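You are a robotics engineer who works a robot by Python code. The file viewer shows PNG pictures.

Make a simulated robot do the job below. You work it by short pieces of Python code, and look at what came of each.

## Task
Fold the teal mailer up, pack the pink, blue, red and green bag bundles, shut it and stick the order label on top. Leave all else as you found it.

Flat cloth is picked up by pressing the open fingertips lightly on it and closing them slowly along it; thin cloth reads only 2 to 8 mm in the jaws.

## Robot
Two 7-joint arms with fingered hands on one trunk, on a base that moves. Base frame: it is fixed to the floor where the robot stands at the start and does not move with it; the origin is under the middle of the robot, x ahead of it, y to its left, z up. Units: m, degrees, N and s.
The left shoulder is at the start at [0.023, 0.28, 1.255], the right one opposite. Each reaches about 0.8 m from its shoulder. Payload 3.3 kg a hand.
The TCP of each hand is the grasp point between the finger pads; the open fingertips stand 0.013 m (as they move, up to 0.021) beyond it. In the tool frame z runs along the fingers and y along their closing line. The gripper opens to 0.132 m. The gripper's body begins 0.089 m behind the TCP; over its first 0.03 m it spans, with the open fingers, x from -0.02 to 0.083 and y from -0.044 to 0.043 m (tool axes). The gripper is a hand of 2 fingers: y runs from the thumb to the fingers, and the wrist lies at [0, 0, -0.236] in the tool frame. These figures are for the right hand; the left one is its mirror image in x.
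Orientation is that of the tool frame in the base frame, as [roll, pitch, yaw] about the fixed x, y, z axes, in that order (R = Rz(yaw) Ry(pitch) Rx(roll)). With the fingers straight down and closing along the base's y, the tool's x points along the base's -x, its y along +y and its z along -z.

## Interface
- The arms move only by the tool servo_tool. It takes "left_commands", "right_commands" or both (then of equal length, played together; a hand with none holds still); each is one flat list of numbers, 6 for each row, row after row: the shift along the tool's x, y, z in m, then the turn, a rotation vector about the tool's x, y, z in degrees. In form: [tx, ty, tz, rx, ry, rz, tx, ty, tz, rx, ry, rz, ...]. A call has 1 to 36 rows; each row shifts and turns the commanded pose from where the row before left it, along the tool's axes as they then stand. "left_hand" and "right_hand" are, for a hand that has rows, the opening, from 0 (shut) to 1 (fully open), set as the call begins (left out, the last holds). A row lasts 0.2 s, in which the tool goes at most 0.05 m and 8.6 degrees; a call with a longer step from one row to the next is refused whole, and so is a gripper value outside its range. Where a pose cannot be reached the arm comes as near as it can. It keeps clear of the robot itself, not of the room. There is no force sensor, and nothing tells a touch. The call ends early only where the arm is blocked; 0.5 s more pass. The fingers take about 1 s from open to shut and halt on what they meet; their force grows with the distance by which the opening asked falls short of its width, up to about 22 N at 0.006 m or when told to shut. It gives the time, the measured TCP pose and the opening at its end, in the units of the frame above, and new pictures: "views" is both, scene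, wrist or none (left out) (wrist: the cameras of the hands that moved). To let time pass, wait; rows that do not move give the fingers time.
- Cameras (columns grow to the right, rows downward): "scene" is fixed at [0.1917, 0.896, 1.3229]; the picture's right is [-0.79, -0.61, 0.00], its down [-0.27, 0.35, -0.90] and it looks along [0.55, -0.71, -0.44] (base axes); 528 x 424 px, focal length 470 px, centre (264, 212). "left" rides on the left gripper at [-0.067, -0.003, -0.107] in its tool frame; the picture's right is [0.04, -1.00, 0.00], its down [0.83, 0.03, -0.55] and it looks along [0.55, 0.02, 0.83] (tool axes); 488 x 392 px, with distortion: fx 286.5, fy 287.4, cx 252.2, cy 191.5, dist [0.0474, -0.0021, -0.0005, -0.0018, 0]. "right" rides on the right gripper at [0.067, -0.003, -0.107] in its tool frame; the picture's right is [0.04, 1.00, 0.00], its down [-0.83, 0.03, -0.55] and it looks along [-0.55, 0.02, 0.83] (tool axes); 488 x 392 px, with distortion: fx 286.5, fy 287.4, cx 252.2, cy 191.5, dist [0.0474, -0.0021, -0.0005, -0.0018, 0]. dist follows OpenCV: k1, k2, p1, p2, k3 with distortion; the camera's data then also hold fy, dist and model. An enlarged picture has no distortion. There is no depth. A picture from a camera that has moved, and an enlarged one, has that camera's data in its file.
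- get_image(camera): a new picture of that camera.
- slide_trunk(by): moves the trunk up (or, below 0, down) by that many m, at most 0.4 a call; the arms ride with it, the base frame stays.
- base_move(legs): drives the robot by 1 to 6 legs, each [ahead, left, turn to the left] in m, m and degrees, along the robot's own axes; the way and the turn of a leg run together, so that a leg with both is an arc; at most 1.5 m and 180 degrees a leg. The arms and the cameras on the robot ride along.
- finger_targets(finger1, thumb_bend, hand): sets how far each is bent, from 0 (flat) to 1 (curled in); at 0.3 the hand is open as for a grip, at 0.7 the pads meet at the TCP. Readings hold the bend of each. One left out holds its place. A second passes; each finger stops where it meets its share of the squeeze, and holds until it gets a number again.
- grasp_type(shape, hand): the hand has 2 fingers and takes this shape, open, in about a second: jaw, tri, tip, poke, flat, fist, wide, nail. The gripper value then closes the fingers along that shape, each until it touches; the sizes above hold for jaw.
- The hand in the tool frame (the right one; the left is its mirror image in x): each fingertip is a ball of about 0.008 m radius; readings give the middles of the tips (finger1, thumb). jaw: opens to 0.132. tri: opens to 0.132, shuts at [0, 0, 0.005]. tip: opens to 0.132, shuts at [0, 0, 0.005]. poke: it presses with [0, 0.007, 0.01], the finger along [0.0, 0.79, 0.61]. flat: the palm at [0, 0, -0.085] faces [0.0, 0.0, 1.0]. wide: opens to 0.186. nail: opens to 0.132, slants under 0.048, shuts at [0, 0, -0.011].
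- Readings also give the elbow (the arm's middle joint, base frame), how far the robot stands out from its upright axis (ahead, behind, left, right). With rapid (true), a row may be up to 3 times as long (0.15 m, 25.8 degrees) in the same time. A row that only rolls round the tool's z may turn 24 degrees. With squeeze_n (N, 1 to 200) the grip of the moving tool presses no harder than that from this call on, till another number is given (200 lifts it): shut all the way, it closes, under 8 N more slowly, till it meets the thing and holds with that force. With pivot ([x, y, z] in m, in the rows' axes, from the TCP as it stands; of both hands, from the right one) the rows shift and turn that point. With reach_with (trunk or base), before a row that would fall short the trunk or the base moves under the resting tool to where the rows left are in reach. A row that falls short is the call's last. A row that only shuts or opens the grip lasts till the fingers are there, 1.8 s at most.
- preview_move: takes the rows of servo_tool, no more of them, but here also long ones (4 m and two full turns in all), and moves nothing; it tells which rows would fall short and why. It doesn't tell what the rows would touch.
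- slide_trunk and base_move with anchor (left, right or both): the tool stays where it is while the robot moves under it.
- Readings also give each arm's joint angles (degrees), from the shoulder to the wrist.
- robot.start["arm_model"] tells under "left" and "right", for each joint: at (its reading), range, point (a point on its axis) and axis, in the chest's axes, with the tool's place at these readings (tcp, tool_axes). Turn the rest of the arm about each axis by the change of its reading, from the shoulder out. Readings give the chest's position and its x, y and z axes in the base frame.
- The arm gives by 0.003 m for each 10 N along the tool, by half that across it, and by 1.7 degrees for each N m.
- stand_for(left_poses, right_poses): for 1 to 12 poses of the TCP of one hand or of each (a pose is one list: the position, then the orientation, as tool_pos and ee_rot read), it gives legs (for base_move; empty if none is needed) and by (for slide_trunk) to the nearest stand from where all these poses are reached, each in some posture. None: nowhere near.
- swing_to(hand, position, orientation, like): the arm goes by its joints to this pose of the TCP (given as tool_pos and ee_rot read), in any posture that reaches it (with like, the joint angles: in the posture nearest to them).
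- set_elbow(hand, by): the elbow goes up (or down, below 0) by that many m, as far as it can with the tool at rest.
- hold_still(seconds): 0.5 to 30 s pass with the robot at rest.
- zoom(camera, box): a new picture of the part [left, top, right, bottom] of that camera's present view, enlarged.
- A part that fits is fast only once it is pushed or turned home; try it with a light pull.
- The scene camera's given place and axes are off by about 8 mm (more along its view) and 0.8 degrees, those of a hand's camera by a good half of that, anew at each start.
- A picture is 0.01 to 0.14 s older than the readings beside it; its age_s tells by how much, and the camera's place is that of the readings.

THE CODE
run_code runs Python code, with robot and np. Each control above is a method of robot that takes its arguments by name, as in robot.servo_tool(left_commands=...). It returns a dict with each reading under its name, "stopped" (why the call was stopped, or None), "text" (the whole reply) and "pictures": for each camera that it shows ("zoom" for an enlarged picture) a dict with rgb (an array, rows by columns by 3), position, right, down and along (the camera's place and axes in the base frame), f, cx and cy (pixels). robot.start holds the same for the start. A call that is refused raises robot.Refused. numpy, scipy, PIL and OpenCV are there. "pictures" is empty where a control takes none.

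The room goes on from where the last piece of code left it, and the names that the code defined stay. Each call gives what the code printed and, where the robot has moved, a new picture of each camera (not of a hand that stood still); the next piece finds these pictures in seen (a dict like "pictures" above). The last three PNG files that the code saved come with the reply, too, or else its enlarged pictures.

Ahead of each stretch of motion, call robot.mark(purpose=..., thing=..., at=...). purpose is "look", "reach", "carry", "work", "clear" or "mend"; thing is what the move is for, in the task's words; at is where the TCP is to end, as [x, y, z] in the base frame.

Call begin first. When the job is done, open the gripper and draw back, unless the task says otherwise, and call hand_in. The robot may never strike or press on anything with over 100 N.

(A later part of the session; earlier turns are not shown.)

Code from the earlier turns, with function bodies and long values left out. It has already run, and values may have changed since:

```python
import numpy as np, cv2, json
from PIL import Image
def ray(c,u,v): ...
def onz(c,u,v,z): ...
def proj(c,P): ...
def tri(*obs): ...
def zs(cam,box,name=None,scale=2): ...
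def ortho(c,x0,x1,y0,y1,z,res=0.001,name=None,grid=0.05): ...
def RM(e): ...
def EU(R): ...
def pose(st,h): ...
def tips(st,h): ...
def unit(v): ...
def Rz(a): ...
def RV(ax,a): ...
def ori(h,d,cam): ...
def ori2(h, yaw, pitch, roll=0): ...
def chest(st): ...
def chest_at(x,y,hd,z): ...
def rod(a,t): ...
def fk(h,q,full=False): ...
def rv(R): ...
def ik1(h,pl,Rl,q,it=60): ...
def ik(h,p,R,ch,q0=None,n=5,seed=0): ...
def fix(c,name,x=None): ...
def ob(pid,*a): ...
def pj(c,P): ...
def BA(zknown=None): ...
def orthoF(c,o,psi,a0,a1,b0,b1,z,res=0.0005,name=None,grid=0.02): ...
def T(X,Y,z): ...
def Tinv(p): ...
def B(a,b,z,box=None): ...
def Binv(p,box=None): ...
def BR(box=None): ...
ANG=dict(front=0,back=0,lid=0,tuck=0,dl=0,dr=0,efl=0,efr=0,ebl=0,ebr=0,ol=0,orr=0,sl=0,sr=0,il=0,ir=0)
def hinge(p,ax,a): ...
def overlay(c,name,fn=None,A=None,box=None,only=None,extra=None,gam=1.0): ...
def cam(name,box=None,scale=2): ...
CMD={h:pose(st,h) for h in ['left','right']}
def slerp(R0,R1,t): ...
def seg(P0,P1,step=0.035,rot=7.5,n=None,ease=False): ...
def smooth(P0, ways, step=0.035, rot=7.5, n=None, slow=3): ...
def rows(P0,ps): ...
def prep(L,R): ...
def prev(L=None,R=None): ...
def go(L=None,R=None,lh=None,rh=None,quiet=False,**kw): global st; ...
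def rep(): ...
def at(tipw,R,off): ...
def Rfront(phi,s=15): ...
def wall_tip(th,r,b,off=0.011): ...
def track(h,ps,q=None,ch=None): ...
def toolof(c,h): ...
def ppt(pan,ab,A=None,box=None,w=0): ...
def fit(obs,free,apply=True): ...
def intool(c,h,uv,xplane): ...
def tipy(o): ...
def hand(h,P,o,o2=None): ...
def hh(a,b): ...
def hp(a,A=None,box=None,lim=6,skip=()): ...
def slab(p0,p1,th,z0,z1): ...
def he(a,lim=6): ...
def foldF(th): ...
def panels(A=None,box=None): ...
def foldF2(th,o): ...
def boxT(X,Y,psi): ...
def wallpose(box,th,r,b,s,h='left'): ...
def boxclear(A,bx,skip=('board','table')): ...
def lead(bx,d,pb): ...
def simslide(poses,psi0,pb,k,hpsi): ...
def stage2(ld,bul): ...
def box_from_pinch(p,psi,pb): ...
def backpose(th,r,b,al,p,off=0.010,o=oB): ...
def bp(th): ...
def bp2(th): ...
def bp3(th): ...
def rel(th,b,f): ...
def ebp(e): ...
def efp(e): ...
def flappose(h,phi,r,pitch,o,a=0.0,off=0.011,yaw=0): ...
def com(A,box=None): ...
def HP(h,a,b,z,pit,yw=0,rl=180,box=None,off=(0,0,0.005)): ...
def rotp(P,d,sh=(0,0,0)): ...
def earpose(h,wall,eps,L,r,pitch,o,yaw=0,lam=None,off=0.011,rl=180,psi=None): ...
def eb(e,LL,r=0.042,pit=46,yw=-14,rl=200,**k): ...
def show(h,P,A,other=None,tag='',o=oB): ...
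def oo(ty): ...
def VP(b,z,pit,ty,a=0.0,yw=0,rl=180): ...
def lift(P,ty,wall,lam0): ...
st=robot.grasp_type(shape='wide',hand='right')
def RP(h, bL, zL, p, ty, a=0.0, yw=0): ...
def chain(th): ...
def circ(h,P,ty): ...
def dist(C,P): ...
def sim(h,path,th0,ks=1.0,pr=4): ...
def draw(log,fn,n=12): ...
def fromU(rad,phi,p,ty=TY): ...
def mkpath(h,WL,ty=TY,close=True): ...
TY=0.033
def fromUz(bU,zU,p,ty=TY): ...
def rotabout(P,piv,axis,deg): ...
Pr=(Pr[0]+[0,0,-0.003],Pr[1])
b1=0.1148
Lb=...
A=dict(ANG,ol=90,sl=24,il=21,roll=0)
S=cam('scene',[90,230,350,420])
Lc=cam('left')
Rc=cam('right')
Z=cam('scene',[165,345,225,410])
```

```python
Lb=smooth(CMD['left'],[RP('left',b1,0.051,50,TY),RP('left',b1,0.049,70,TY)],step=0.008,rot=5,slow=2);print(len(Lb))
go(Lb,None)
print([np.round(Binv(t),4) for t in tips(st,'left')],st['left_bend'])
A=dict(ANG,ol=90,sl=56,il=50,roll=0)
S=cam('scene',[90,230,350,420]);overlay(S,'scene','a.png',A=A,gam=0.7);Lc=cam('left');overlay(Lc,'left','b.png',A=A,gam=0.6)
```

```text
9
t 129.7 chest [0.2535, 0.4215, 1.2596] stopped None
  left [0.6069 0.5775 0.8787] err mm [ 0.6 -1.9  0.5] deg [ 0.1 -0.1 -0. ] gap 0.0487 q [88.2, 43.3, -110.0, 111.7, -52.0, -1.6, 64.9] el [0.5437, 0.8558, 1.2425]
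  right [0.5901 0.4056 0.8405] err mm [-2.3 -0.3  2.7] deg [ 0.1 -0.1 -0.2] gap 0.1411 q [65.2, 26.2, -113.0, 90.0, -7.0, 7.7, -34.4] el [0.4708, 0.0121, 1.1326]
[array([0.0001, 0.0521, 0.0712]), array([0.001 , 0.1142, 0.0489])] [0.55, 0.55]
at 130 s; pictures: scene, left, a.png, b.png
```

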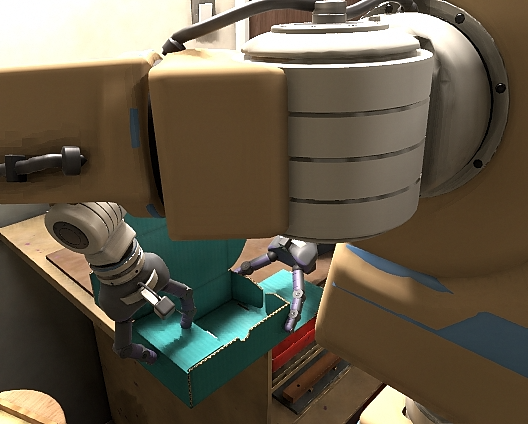

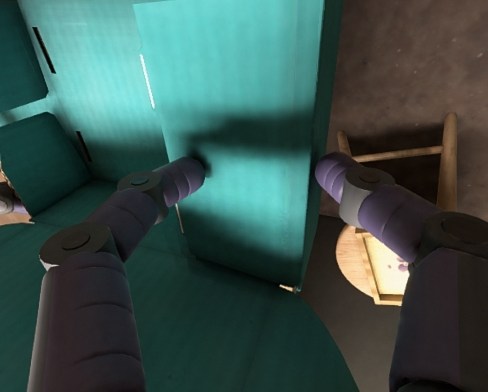

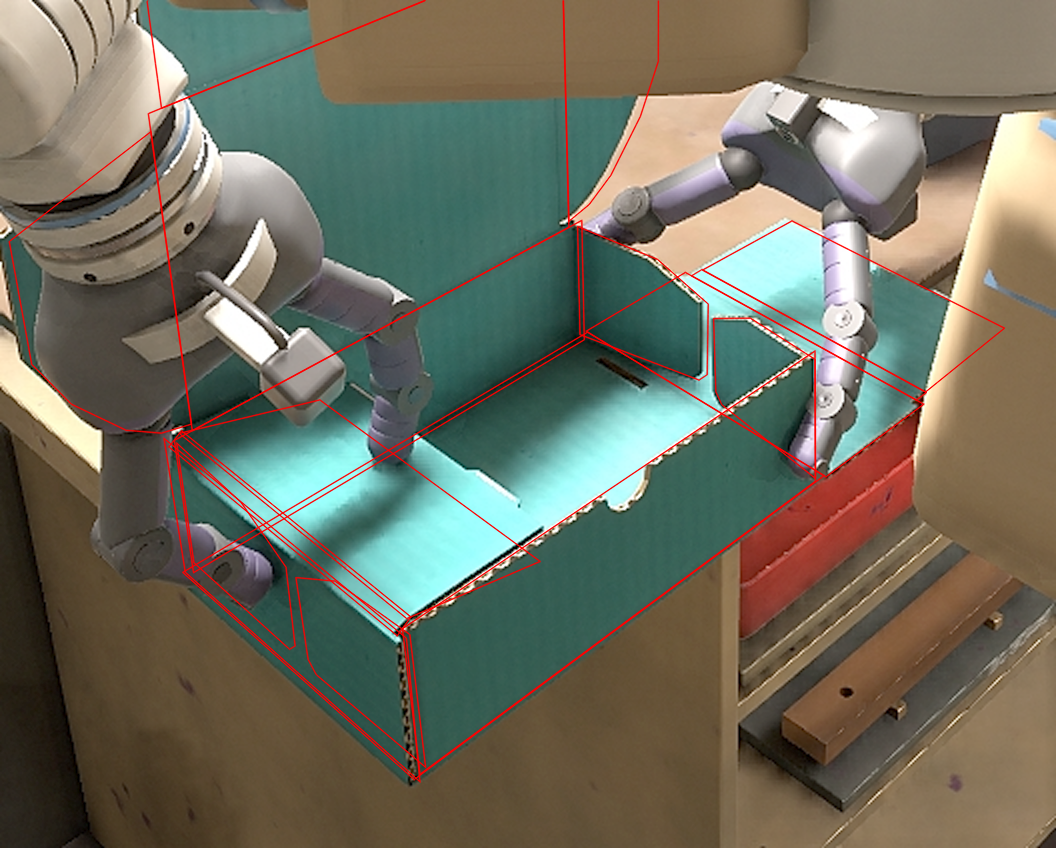

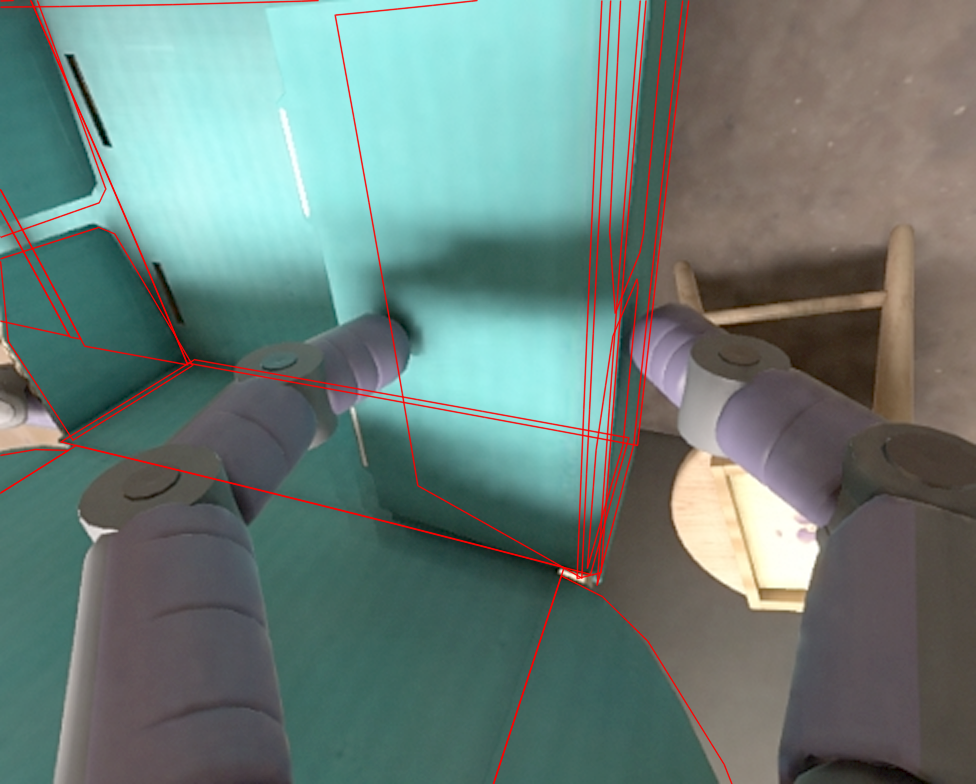

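```python
Lb=smooth(CMD['left'],[RP('left',b1,0.046,80,TY),RP('left',b1,0.043,88,TY)],step=0.008,rot=5,slow=0)
go(Lb,None,quiet=True)
ty=0.023
go([RP('left',b1,0.039,89,ty),RP('left',b1,0.035,90,ty)],None,lh=oo(ty),squeeze_n=12)
print([np.round(Binv(t),4) for t in tips(st,'left')],st['left_bend'])
A=dict(ANG,ol=90,sl=76,il=72,roll=0)
S=cam('scene',[90,230,350,420]);overlay(S,'scene','a.png',A=A,gam=0.7);Lc=cam('left');overlay(Lc,'left','b.png',A=A,gam=0.6)
```

```text
t 131.8 chest [0.253, 0.4212, 1.2596] stopped None
  left [0.6071 0.5841 0.8537] err mm [ 0.1 -1.5  0.5] deg [-0.1  0.  -0.1] gap 0.0425 q [89.5, 24.0, -113.4, 105.6, -67.0, -7.5, 79.9] el [0.5821, 0.7649, 1.2435]
  right [0.59   0.4054 0.8404] err mm [-2.4 -0.5  2.6] deg [ 0.1 -0.1 -0.1] gap 0.1411 q [65.2, 26.1, -113.0, 90.0, -7.0, 7.6, -34.4] el [0.4708, 0.0121, 1.1326]
[array([0.0005, 0.062 , 0.0354]), array([0.0002, 0.1182, 0.0367])] [0.58, 0.57]
at 133 s; pictures: scene, left, a.png, b.png
```

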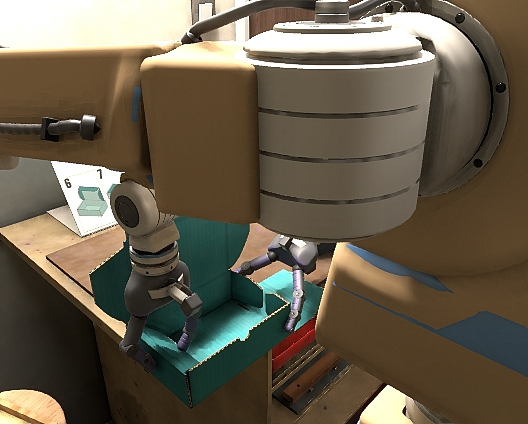

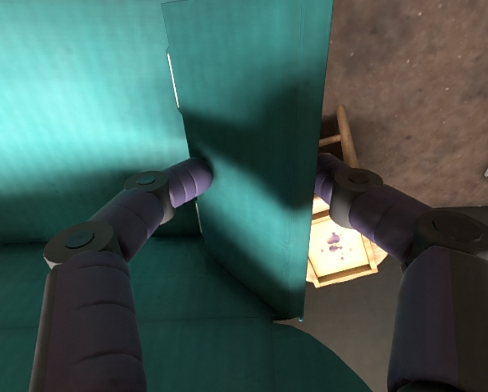

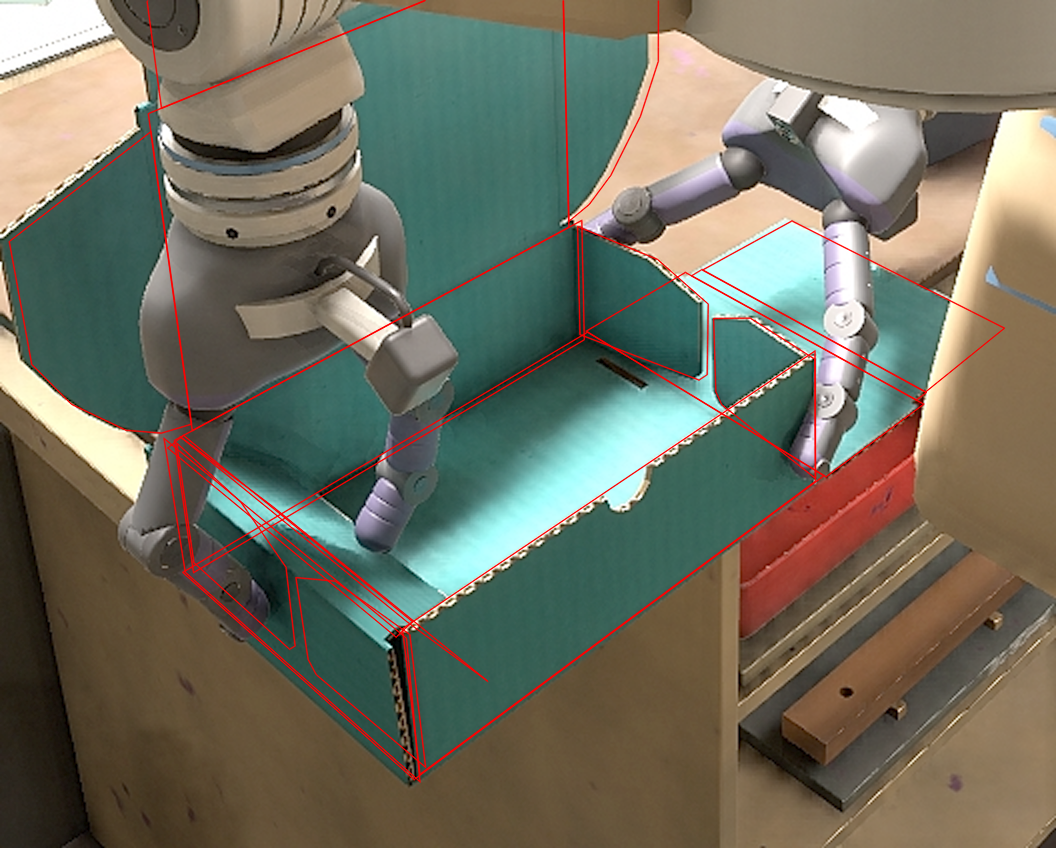

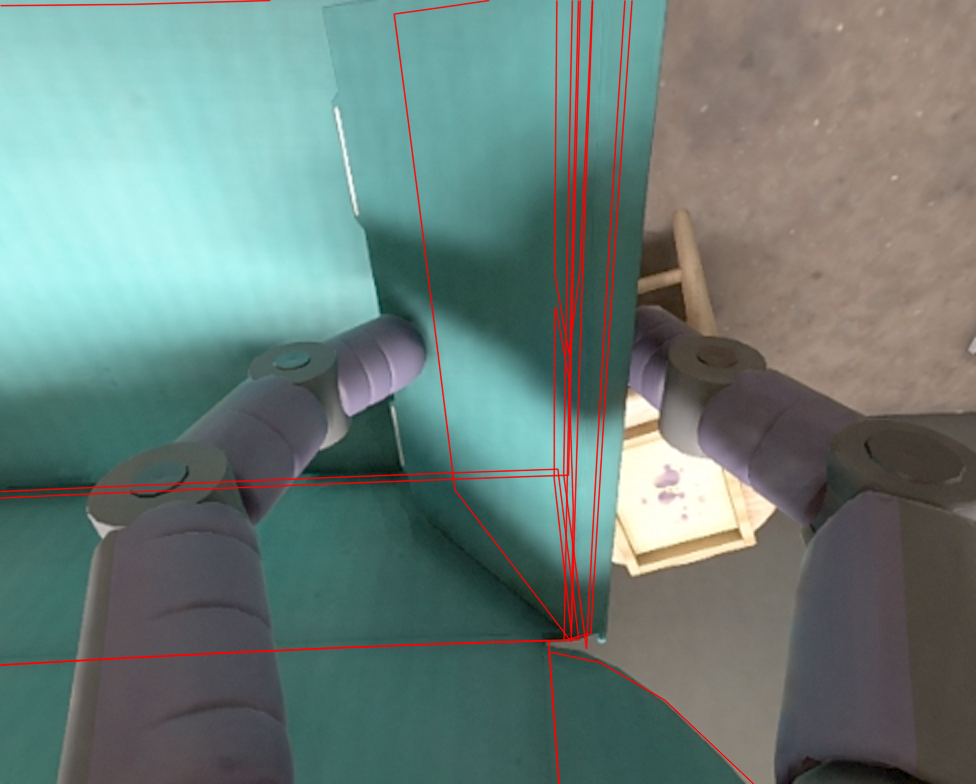

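```python
Pp=HP('left',0.0,0.1015,0.030,90,0,90)
go(seg(CMD['left'],Pp,n=3)+[Pp],None,lh=0.0,squeeze_n=16)
print(st['text'][-600:])
print([np.round(Binv(t),4) for t in tips(st,'left')],st['left_bend'])
A=dict(ANG,ol=90,sl=90,il=90,roll=0)
S=cam('scene',[110,310,230,415]);overlay(S,'scene','a.png',A=A,gam=0.7);Lc=cam('left');overlay(Lc,'left','b.png',A=A,gam=0.6);Image.fromarray((255*(Lc['rgb']/255.)**0.6).astype(np.uint8)).save('c.png')
```

```text
t 137.2 chest [0.2532, 0.4216, 1.2596] stopped None
  left [0.6076 0.5964 0.8477] err mm [-0.3  1.1 -0.5] deg [ 0.1  0.1 -0.3] gap 0.023 q [88.7, 25.7, -114.2, 105.6, -66.3, -8.4, 78.1] el [0.5772, 0.7712, 1.237]
  right [0.5897 0.4061 0.8381] err mm [-2.7  0.2  0.3] deg [-0.  -0.  -0.1] gap 0.1405 q [65.2, 26.2, -113.0, 90.0, -7.0, 7.6, -34.4] el [0.4703, 0.0137, 1.1317]
ight_ee_rot: [-179.9, 56.0, -96.9]
right_finger_gap: 0.1405
right_shape: wide
right_bend: [0.25, 0.25]
right_fingertips: [[0.0, 0.0801, 0.0026], [0.0008, -0.0779, 0.0027]]
right_joint angles: [65.2, 26.2, -113.0, 90.0, -7.0, 7.6, -34.4]
right_elbow: [0.4703, 0.0137, 1.1317]
left joints allow a turn about the tool's z of: [260.0, -100.0]
trunk travel left (down, up): [-0.541, 0.22]
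robot x, y, heading: [0.2492, 0.4199, -5.7]
stands out: [0.431, 0.308, 0.45, 0.458]
chest position: [0.2532, 0.4216, 1.2596]
chest axes: [[0.995, -0.099, -0.0159], [0.099, 0.9951, -0.0002], [0.0158, -0.0014, 0.9999]]
[array([-0.0005,  0.0889,  0.0311]), array([-0.0006,  0.12  ,  0.0309])] [0.67, 0.63]
at 138 s; pictures: scene, left, a.png, b.png, c.png
```

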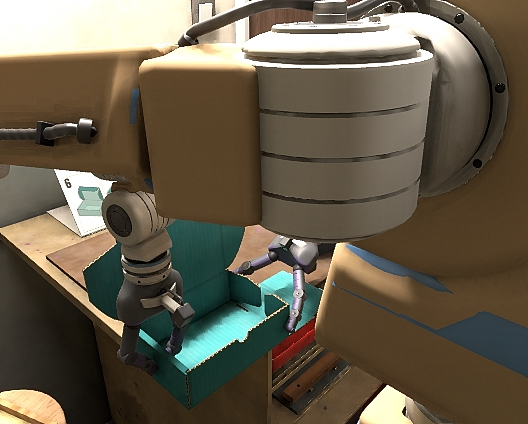

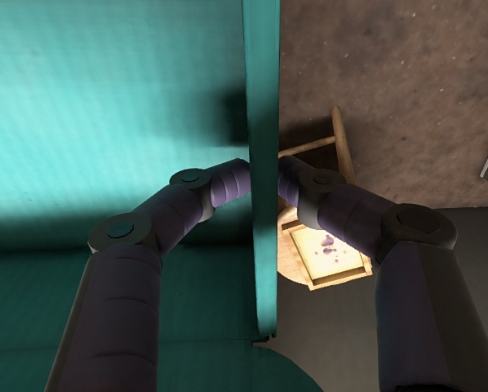

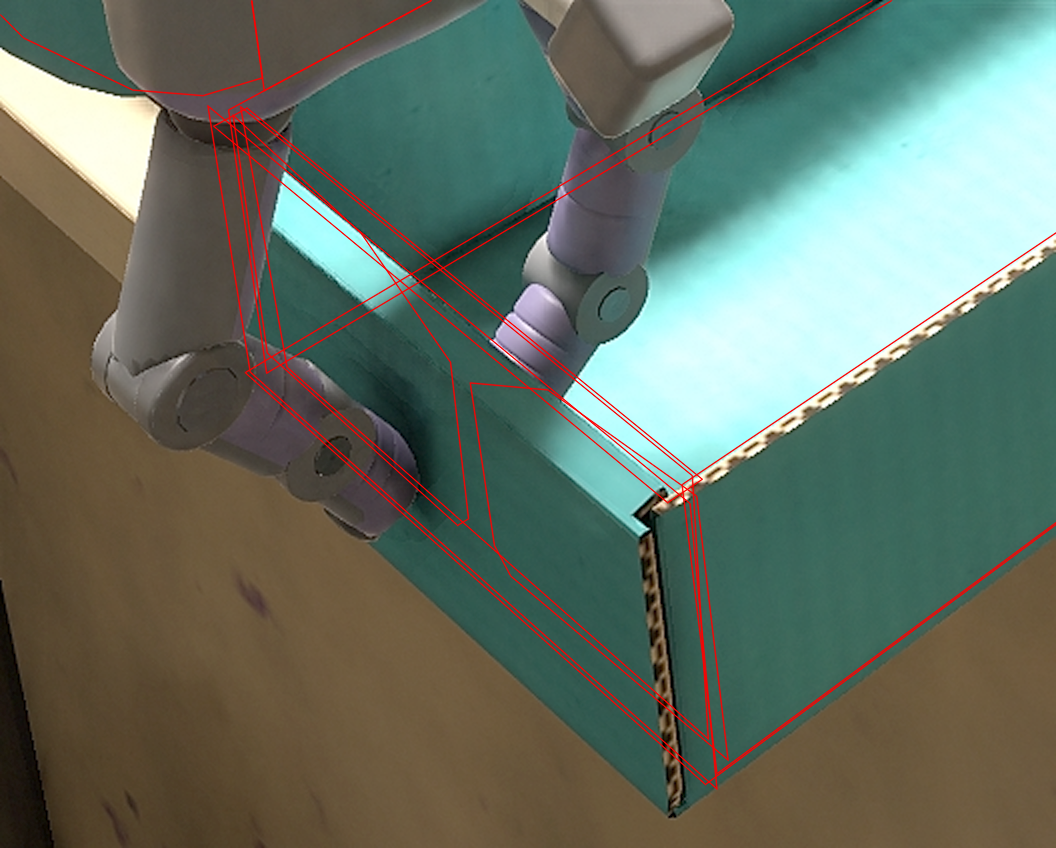

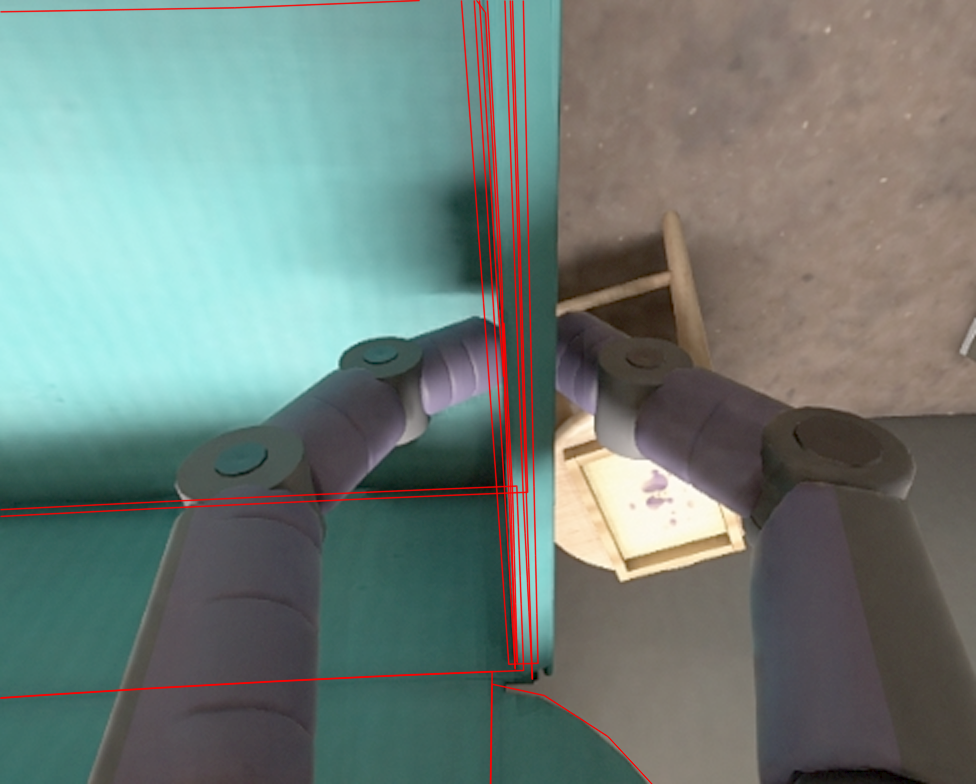

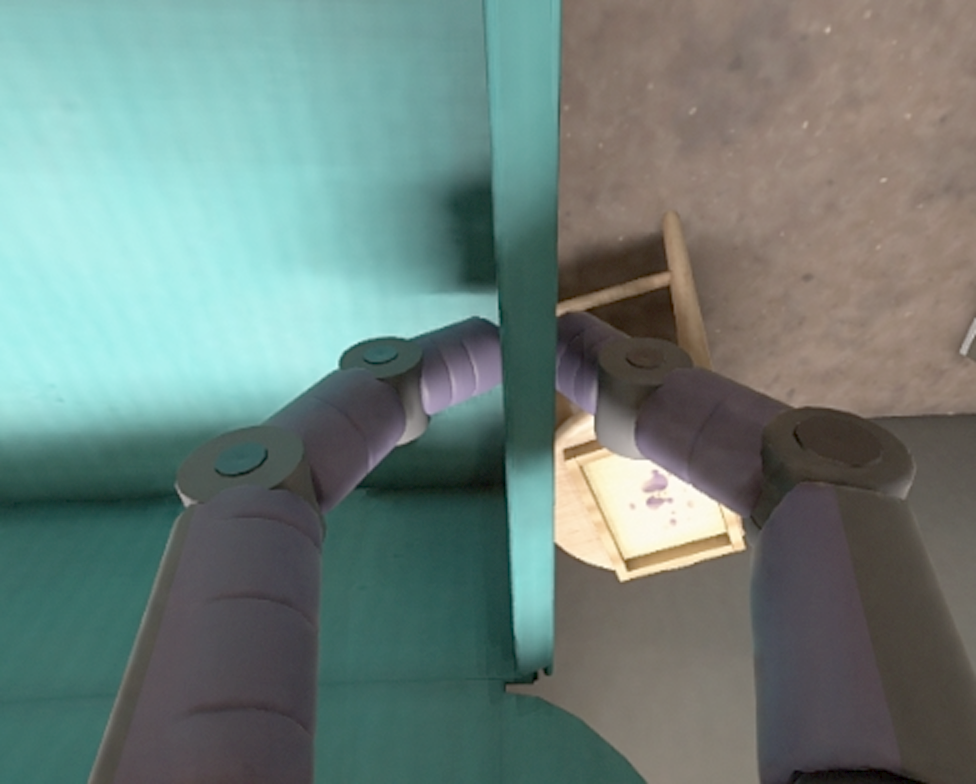

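```python
print(st['text'][:900]);print([k for k in st])
Z=cam('scene',[165,345,225,410]);Image.fromarray((255*(Z['rgb']/255.)**0.6).astype(np.uint8)).save('a.png')
Z2=cam('left',[210,280,320,370]);Image.fromarray((255*(Z2['rgb']/255.)**0.5).astype(np.uint8)).save('b.png')
Z3=cam('right',[215,130,325,250]);Image.fromarray((255*(Z3['rgb']/255.)**0.5).astype(np.uint8)).save('c.png')
```

```text
clock: 137.2
left_tool_pos: [0.6076, 0.5964, 0.8477]
left_ee_rot: [-179.9, 0.1, -6.2]
left_finger_gap: 0.023
left_shape: jaw
left_bend: [0.67, 0.63]
left_fingertips: [[0.0, 0.0137, 0.0034], [-0.0002, -0.0174, 0.0036]]
left_joint angles: [88.7, 25.7, -114.2, 105.6, -66.3, -8.4, 78.1]
left_elbow: [0.5772, 0.7712, 1.237]
right_tool_pos: [0.5897, 0.4061, 0.8381]
right_ee_rot: [-179.9, 56.0, -96.9]
right_finger_gap: 0.1405
right_shape: wide
right_bend: [0.25, 0.25]
right_fingertips: [[0.0, 0.0801, 0.0026], [0.0008, -0.0779, 0.0027]]
right_joint angles: [65.2, 26.2, -113.0, 90.0, -7.0, 7.6, -34.4]
right_elbow: [0.4703, 0.0137, 1.1317]
left joints allow a turn about the tool's z of: [260.0, -100.0]
trunk travel left (down, up): [-0.541, 0.22]
robot x, y, heading: [0.2492, 0.4199, -5.7]
stands out: [0.431, 0.308, 0.45, 0.458]
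chest position: [0.2532, 0.4216, 1.2596]
chest axes: [[0.995, -0.099, 
['stopped', 'text', 'clock', 'left_tool_pos', 'left_ee_rot', 'left_finger_gap', 'left_shape', 'left_bend', 'left_fingertips', 'left_joint angles', 'left_elbow', 'right_tool_pos', 'right_ee_rot', 'right_finger_gap', 'right_shape', 'right_bend', 'right_fingertips', 'right_joint angles', 'right_elbow', "left joints allow a turn about the tool's z of", 'trunk travel left (down, up)', 'robot x, y, heading', 'stands out', 'chest position', 'chest axes', 'pictures']
at 138 s; pictures: a.png, b.png, c.png
```

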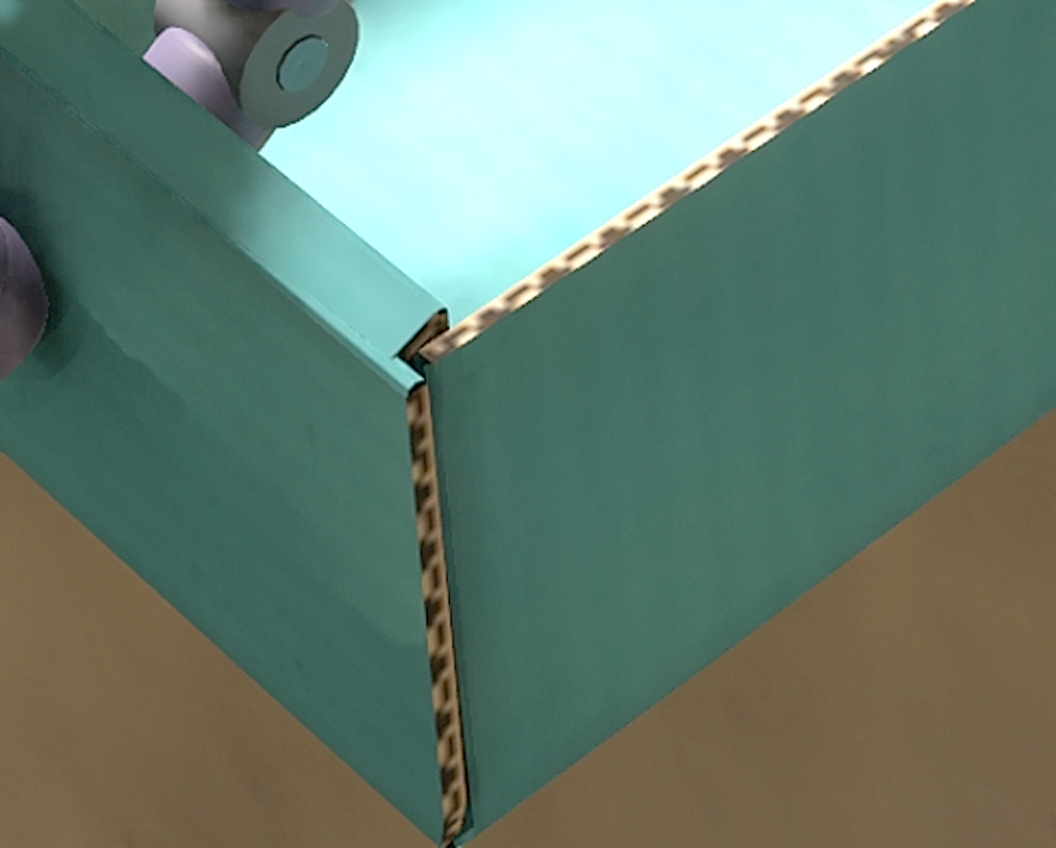

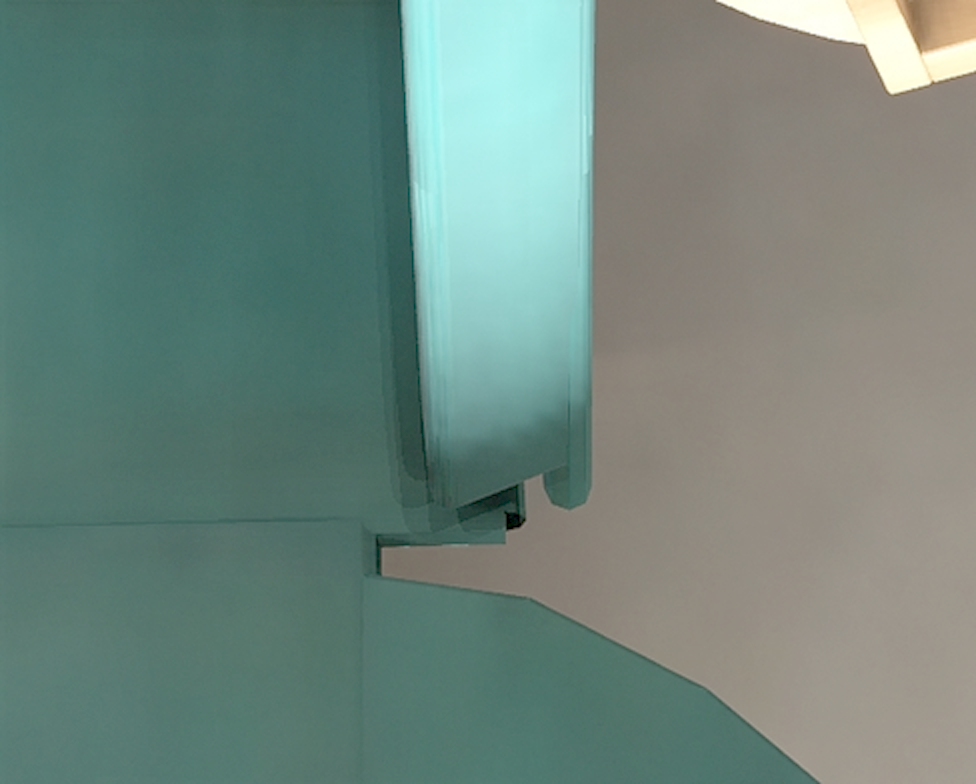

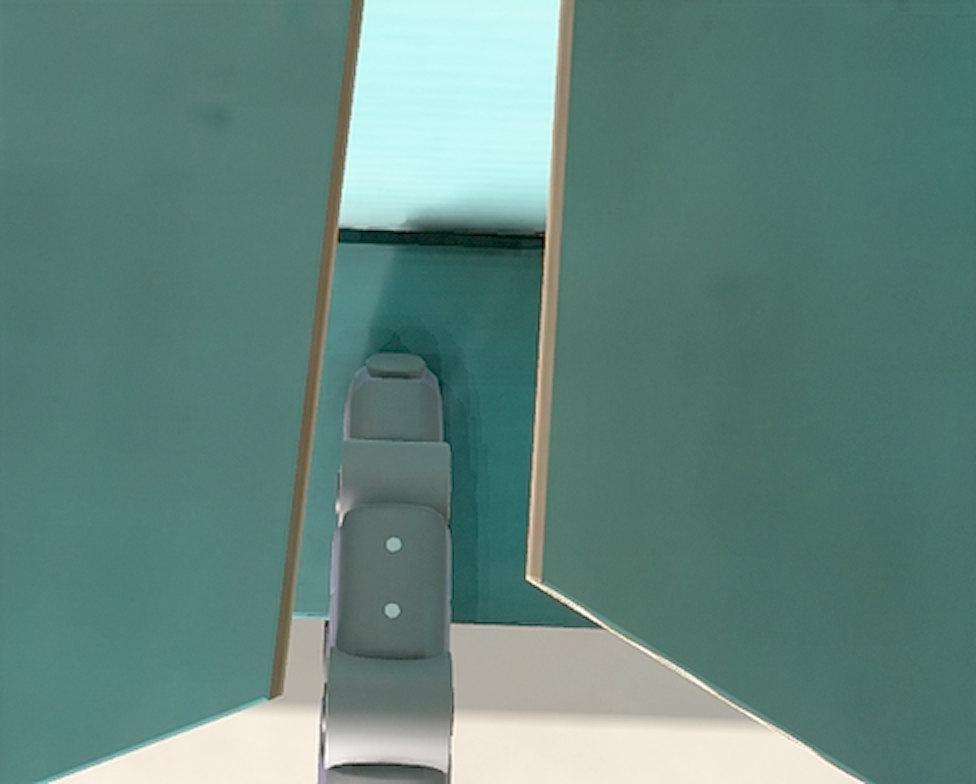

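```python
piv=B(0,0.1095,0.031)
P0=CMD['left']
Lb=[rotabout(P0,piv,BR()@[1,0,0],d) for d in (5,10,15,19)]
print(np.round(BR().T@Lb[-1][1][:,2],2),np.round(Binv(Lb[-1][0]),4))
robot.mark(purpose='work',thing='teal mailer: press the left inner wall down, tabs into their slots',at=list(map(float,Lb[-1][0])))
go(Lb,None)
print([np.round(Binv(t),4) for t in tips(st,'left')],st['left_bend'],[k for k in st if k not in ('text','pictures')][:3],st['text'][:60])
Z=cam('scene',[165,345,225,410]);Image.fromarray((255*(Z['rgb']/255.)**0.6).astype(np.uint8)).save('a.png')
Z2=cam('left');Image.fromarray((255*(Z2['rgb']/255.)**0.5).astype(np.uint8)).save('b.png')
Z3=cam('right',[215,130,325,250]);Image.fromarray((255*(Z3['rgb']/255.)**0.5).astype(np.uint8)).save('c.png')
```

```text
[ 0.    0.33 -0.95] [0.     0.1006 0.0322]
t 139.3 chest [0.2539, 0.4204, 1.26] stopped None
  left [0.6077 0.593  0.845 ] err mm [-0.2 -1.4 -0.4] deg [ 0.1  0.2 -0.2] gap 0.0133 q [91.3, 2.8, -123.9, 93.7, -75.2, -1.4, 90.3] el [0.5847, 0.6596, 1.2475]
  right [0.5902 0.403  0.8384] err mm [-2.2 -2.9  0.6] deg [-0.  -0.  -0.1] gap 0.1412 q [65.0, 26.3, -113.1, 89.8, -6.9, 7.8, -34.6] el [0.4726, 0.0132, 1.1333]
[array([0.0004, 0.0927, 0.0268]), array([-0.0003,  0.1134,  0.0325])] [0.71, 0.66] ['stopped', 'clock', 'left_tool_pos'] clock: 139.3
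left_tool_pos: [0.6077, 0.593, 0.845]
left_ee_r
at 139 s; pictures: scene, left, a.png, b.png, c.png
```

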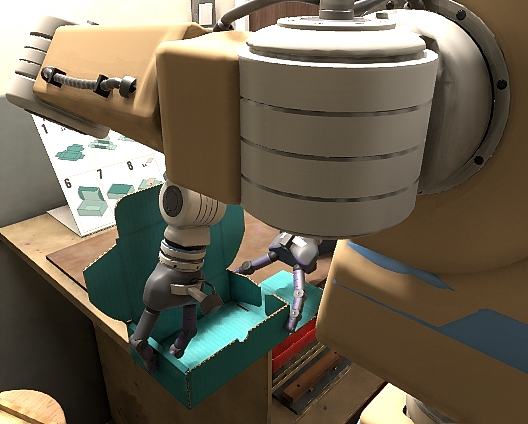

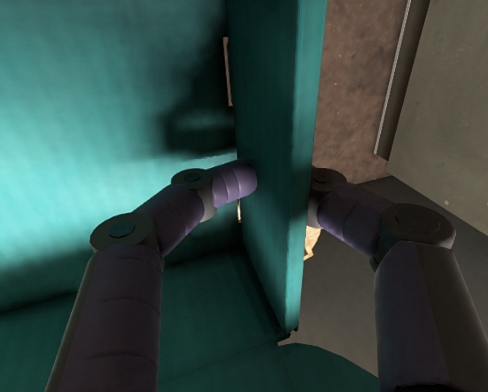

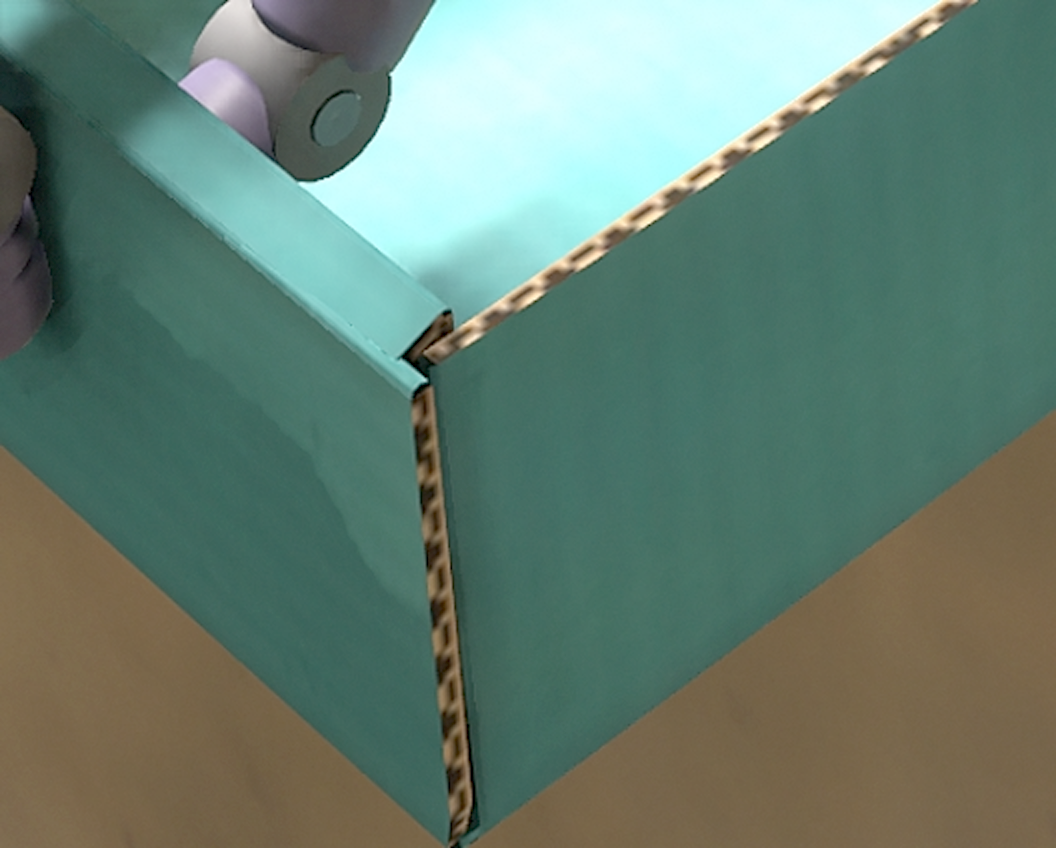

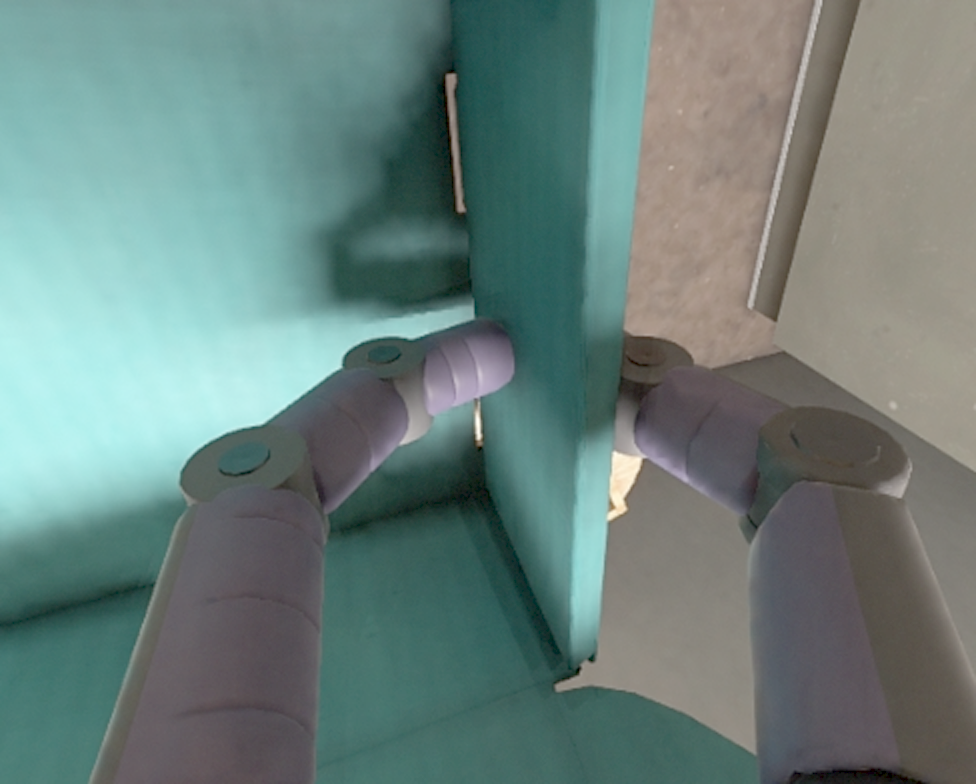

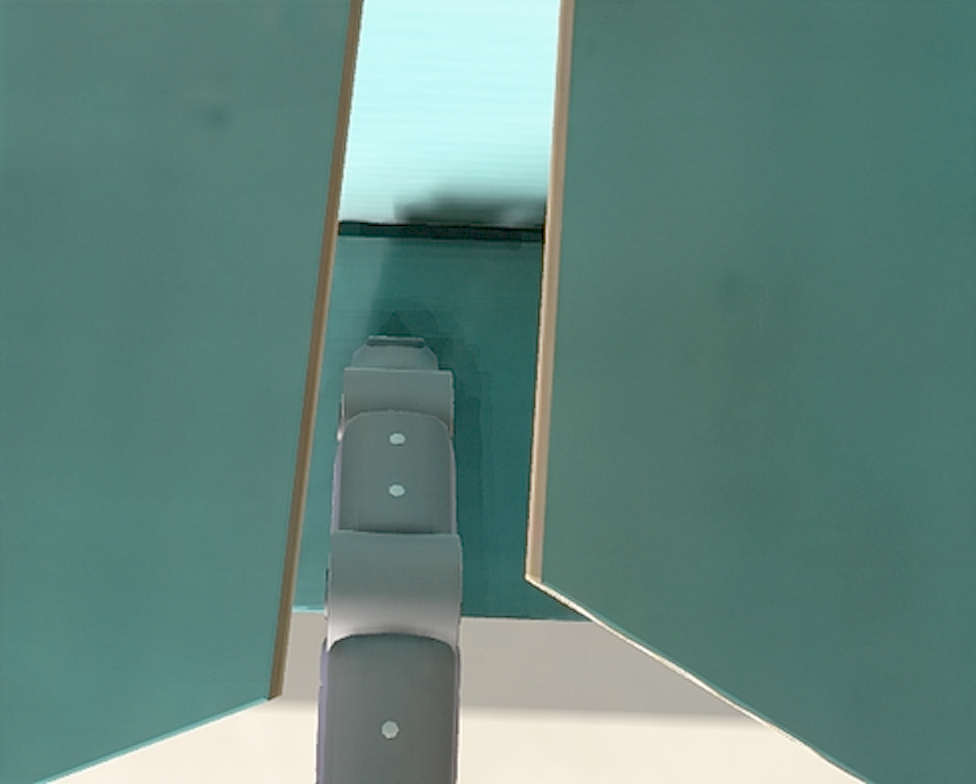

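```python
Z2=cam('left',[185,20,275,120]);Image.fromarray((255*np.clip(Z2['rgb']/160.,0,1)**0.5).astype(np.uint8)).save('a.png')
Z4=cam('left',[200,180,290,260]);Image.fromarray((255*np.clip(Z4['rgb']/160.,0,1)**0.5).astype(np.uint8)).save('b.png')
Z5=cam('left',[235,280,325,360]);Image.fromarray((255*np.clip(Z5['rgb']/160.,0,1)**0.5).astype(np.uint8)).save('c.png')
print(Z2['rgb'].shape,Z2['f'],Binv(Z2['position']))
```

```text
(784, 976, 3) 2305.4 [-0.0667  0.0682  0.1333]
at 139 s; pictures: a.png, b.png, c.png
```

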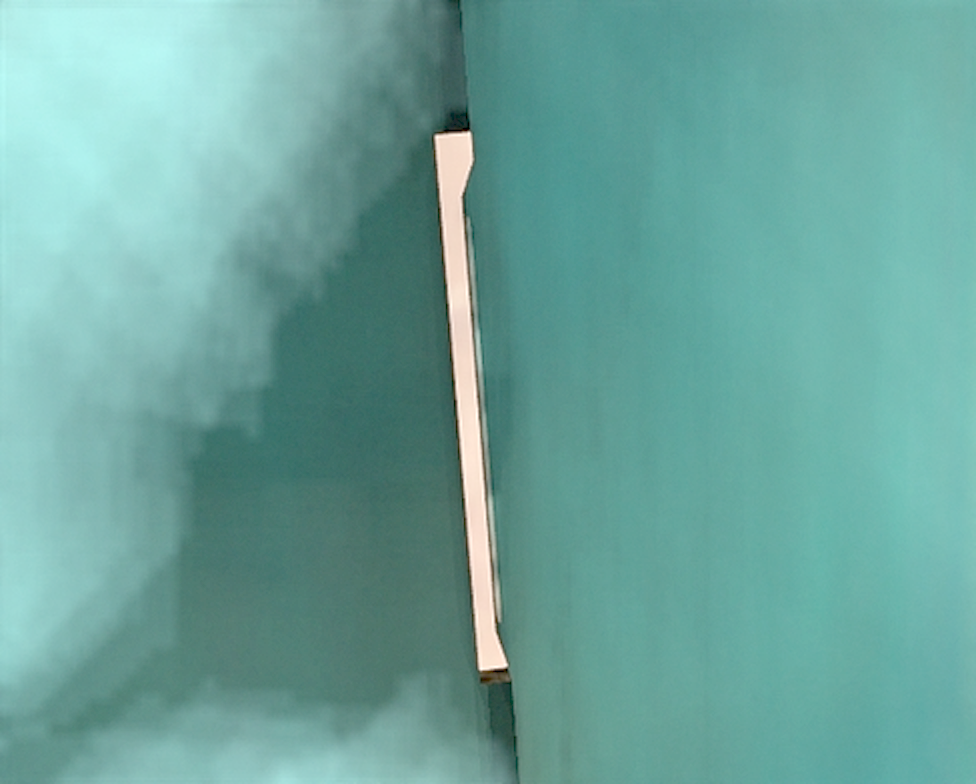

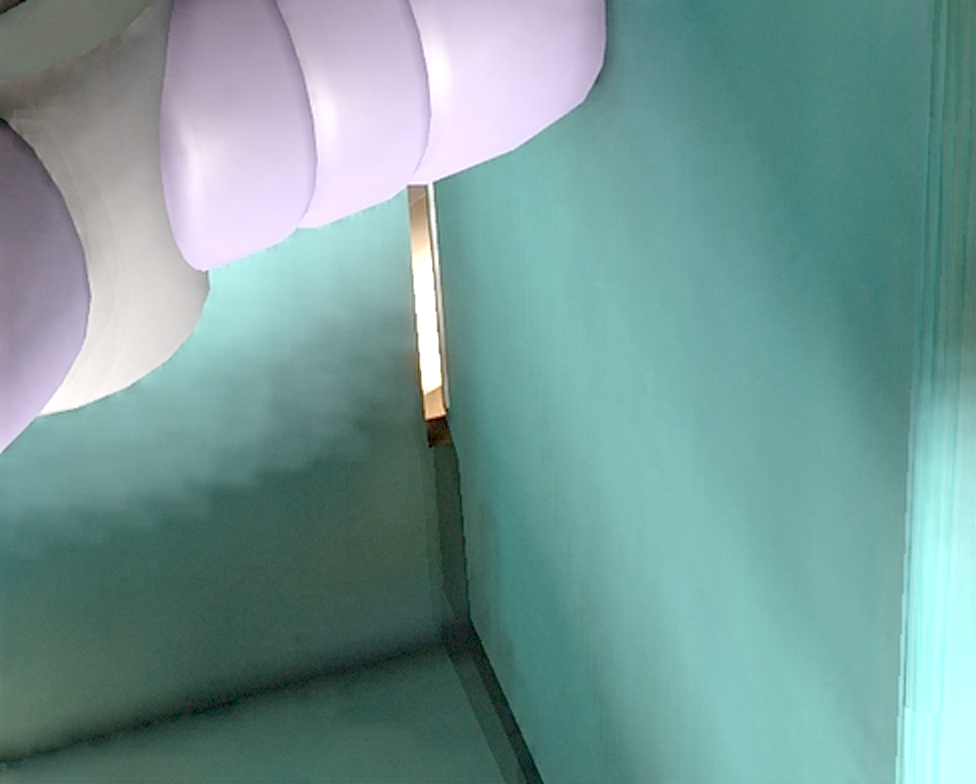

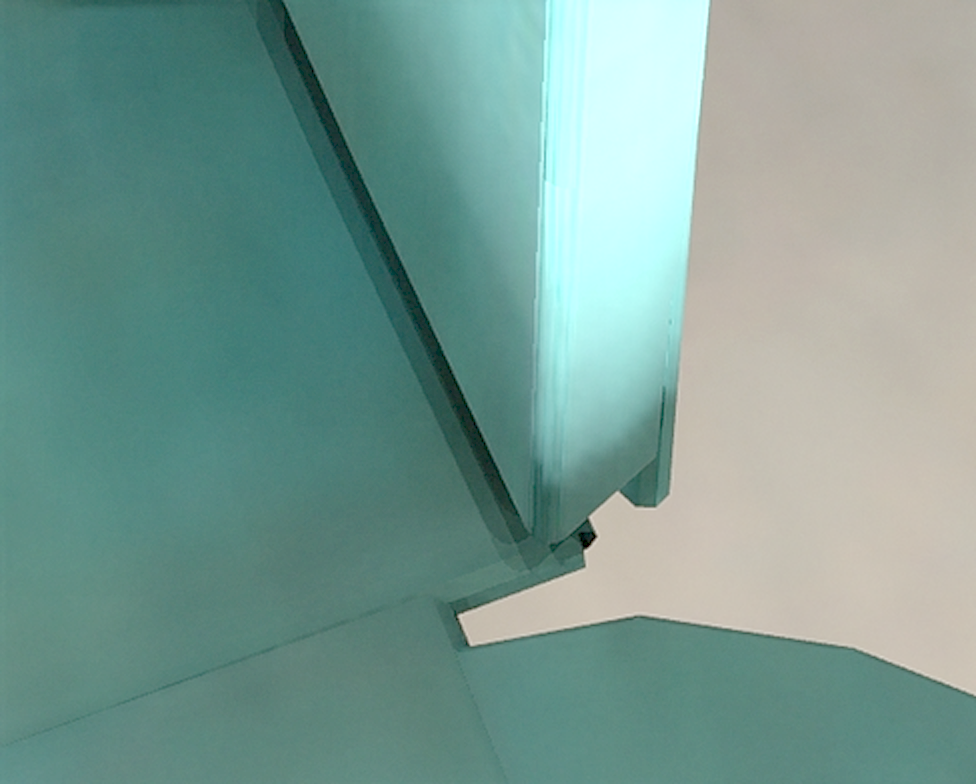

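```python
Z=cam('scene',[165,345,225,410])
ANG.update(ol=90,sl=70,il=110,front=91.5,back=91)
fit([('scene',Z,(455,846),'base',(-.0705,.104,-.003)),('scene',Z,(420,392),'ol',(-.0705,.1675,-.0015)),('scene',Z,(431,357),'front',(-.1325,.1005,-.0015)),
('left',Z2,(437,133),'base',(-.051,.0955,0)),('left',Z2,(480,683),'base',(-.022,.0955,0)),('left',Z4,(429,446),'base',(.051,.0955,0)),('left',Z5,(455,612),'back',(.133,.093,-.003)),('left',Z5,(648,506),'ol',(.0705,.1685,-.0015))],['x','y','psi','ol','roll','dz'])
def P3(pan,a,b,w=0,A=None): return (panels(A)[pan][0]@[a,b,w,1])[:3]
for sl in (90,80,70,60):
    A=dict(ANG,sl=sl,il=180-sl)
    print(sl,'scene',[np.round(proj(fix(Z,'scene'),P3('sl',-.0665,b,-.003,A))[0]) for b in (.1675,.1745)],'left',[np.round(proj(fix(Z5,'left'),P3('sl',.0665,b,-.003,A))[0]) for b in (.1675,.1745)],'bottom z',round(Binv(P3('il',0,.235,0,A))[2]*1000,1))
overlay(Z,'scene','a.png',gam=0.6);overlay(Z5,'left','b.png',gam=0.4)
```

```text
delta {'x': np.float64(-3.5), 'y': np.float64(2.1), 'psi': np.float64(-1.1), 'ol': np.float64(0.3), 'roll': np.float64(-1.4), 'dz': np.float64(0.0)} res mm [ 3.2  2.   0.8  0.6  0.7  1.3  0.8  0.8  0.5  1.  -0.5  2.1 -0.1 -0.3  0.8  2.6]
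{'c': array([0.594 , 0.4964]), 'psi': np.float64(-6.945566976227427)} [ 0.0089 -0.0637  0.    ] {'front': 91.5, 'back': 91.0, 'efl': 90.0, 'efr': 80.9, 'ebl': 90.0, 'ebr': 76.6, 'ol': 90.3, 'sl': 70.0, 'il': 110.0, 'roll': -1.4, 'dz': 0.0}
90 scene [array([402., 364.]), array([459., 326.])] left [array([672., 515.]), array([538., 566.])] bottom z 1.6
80 scene [array([400., 366.]), array([455., 319.])] left [array([677., 512.]), array([556., 587.])] bottom z 2.9
70 scene [array([398., 368.]), array([449., 314.])] left [array([681., 509.]), array([578., 604.])] bottom z 4.0
60 scene [array([396., 370.]), array([442., 310.])] left [array([685., 505.]), array([603., 618.])] bottom z 5.1
at 139 s; pictures: a.png, b.png
```

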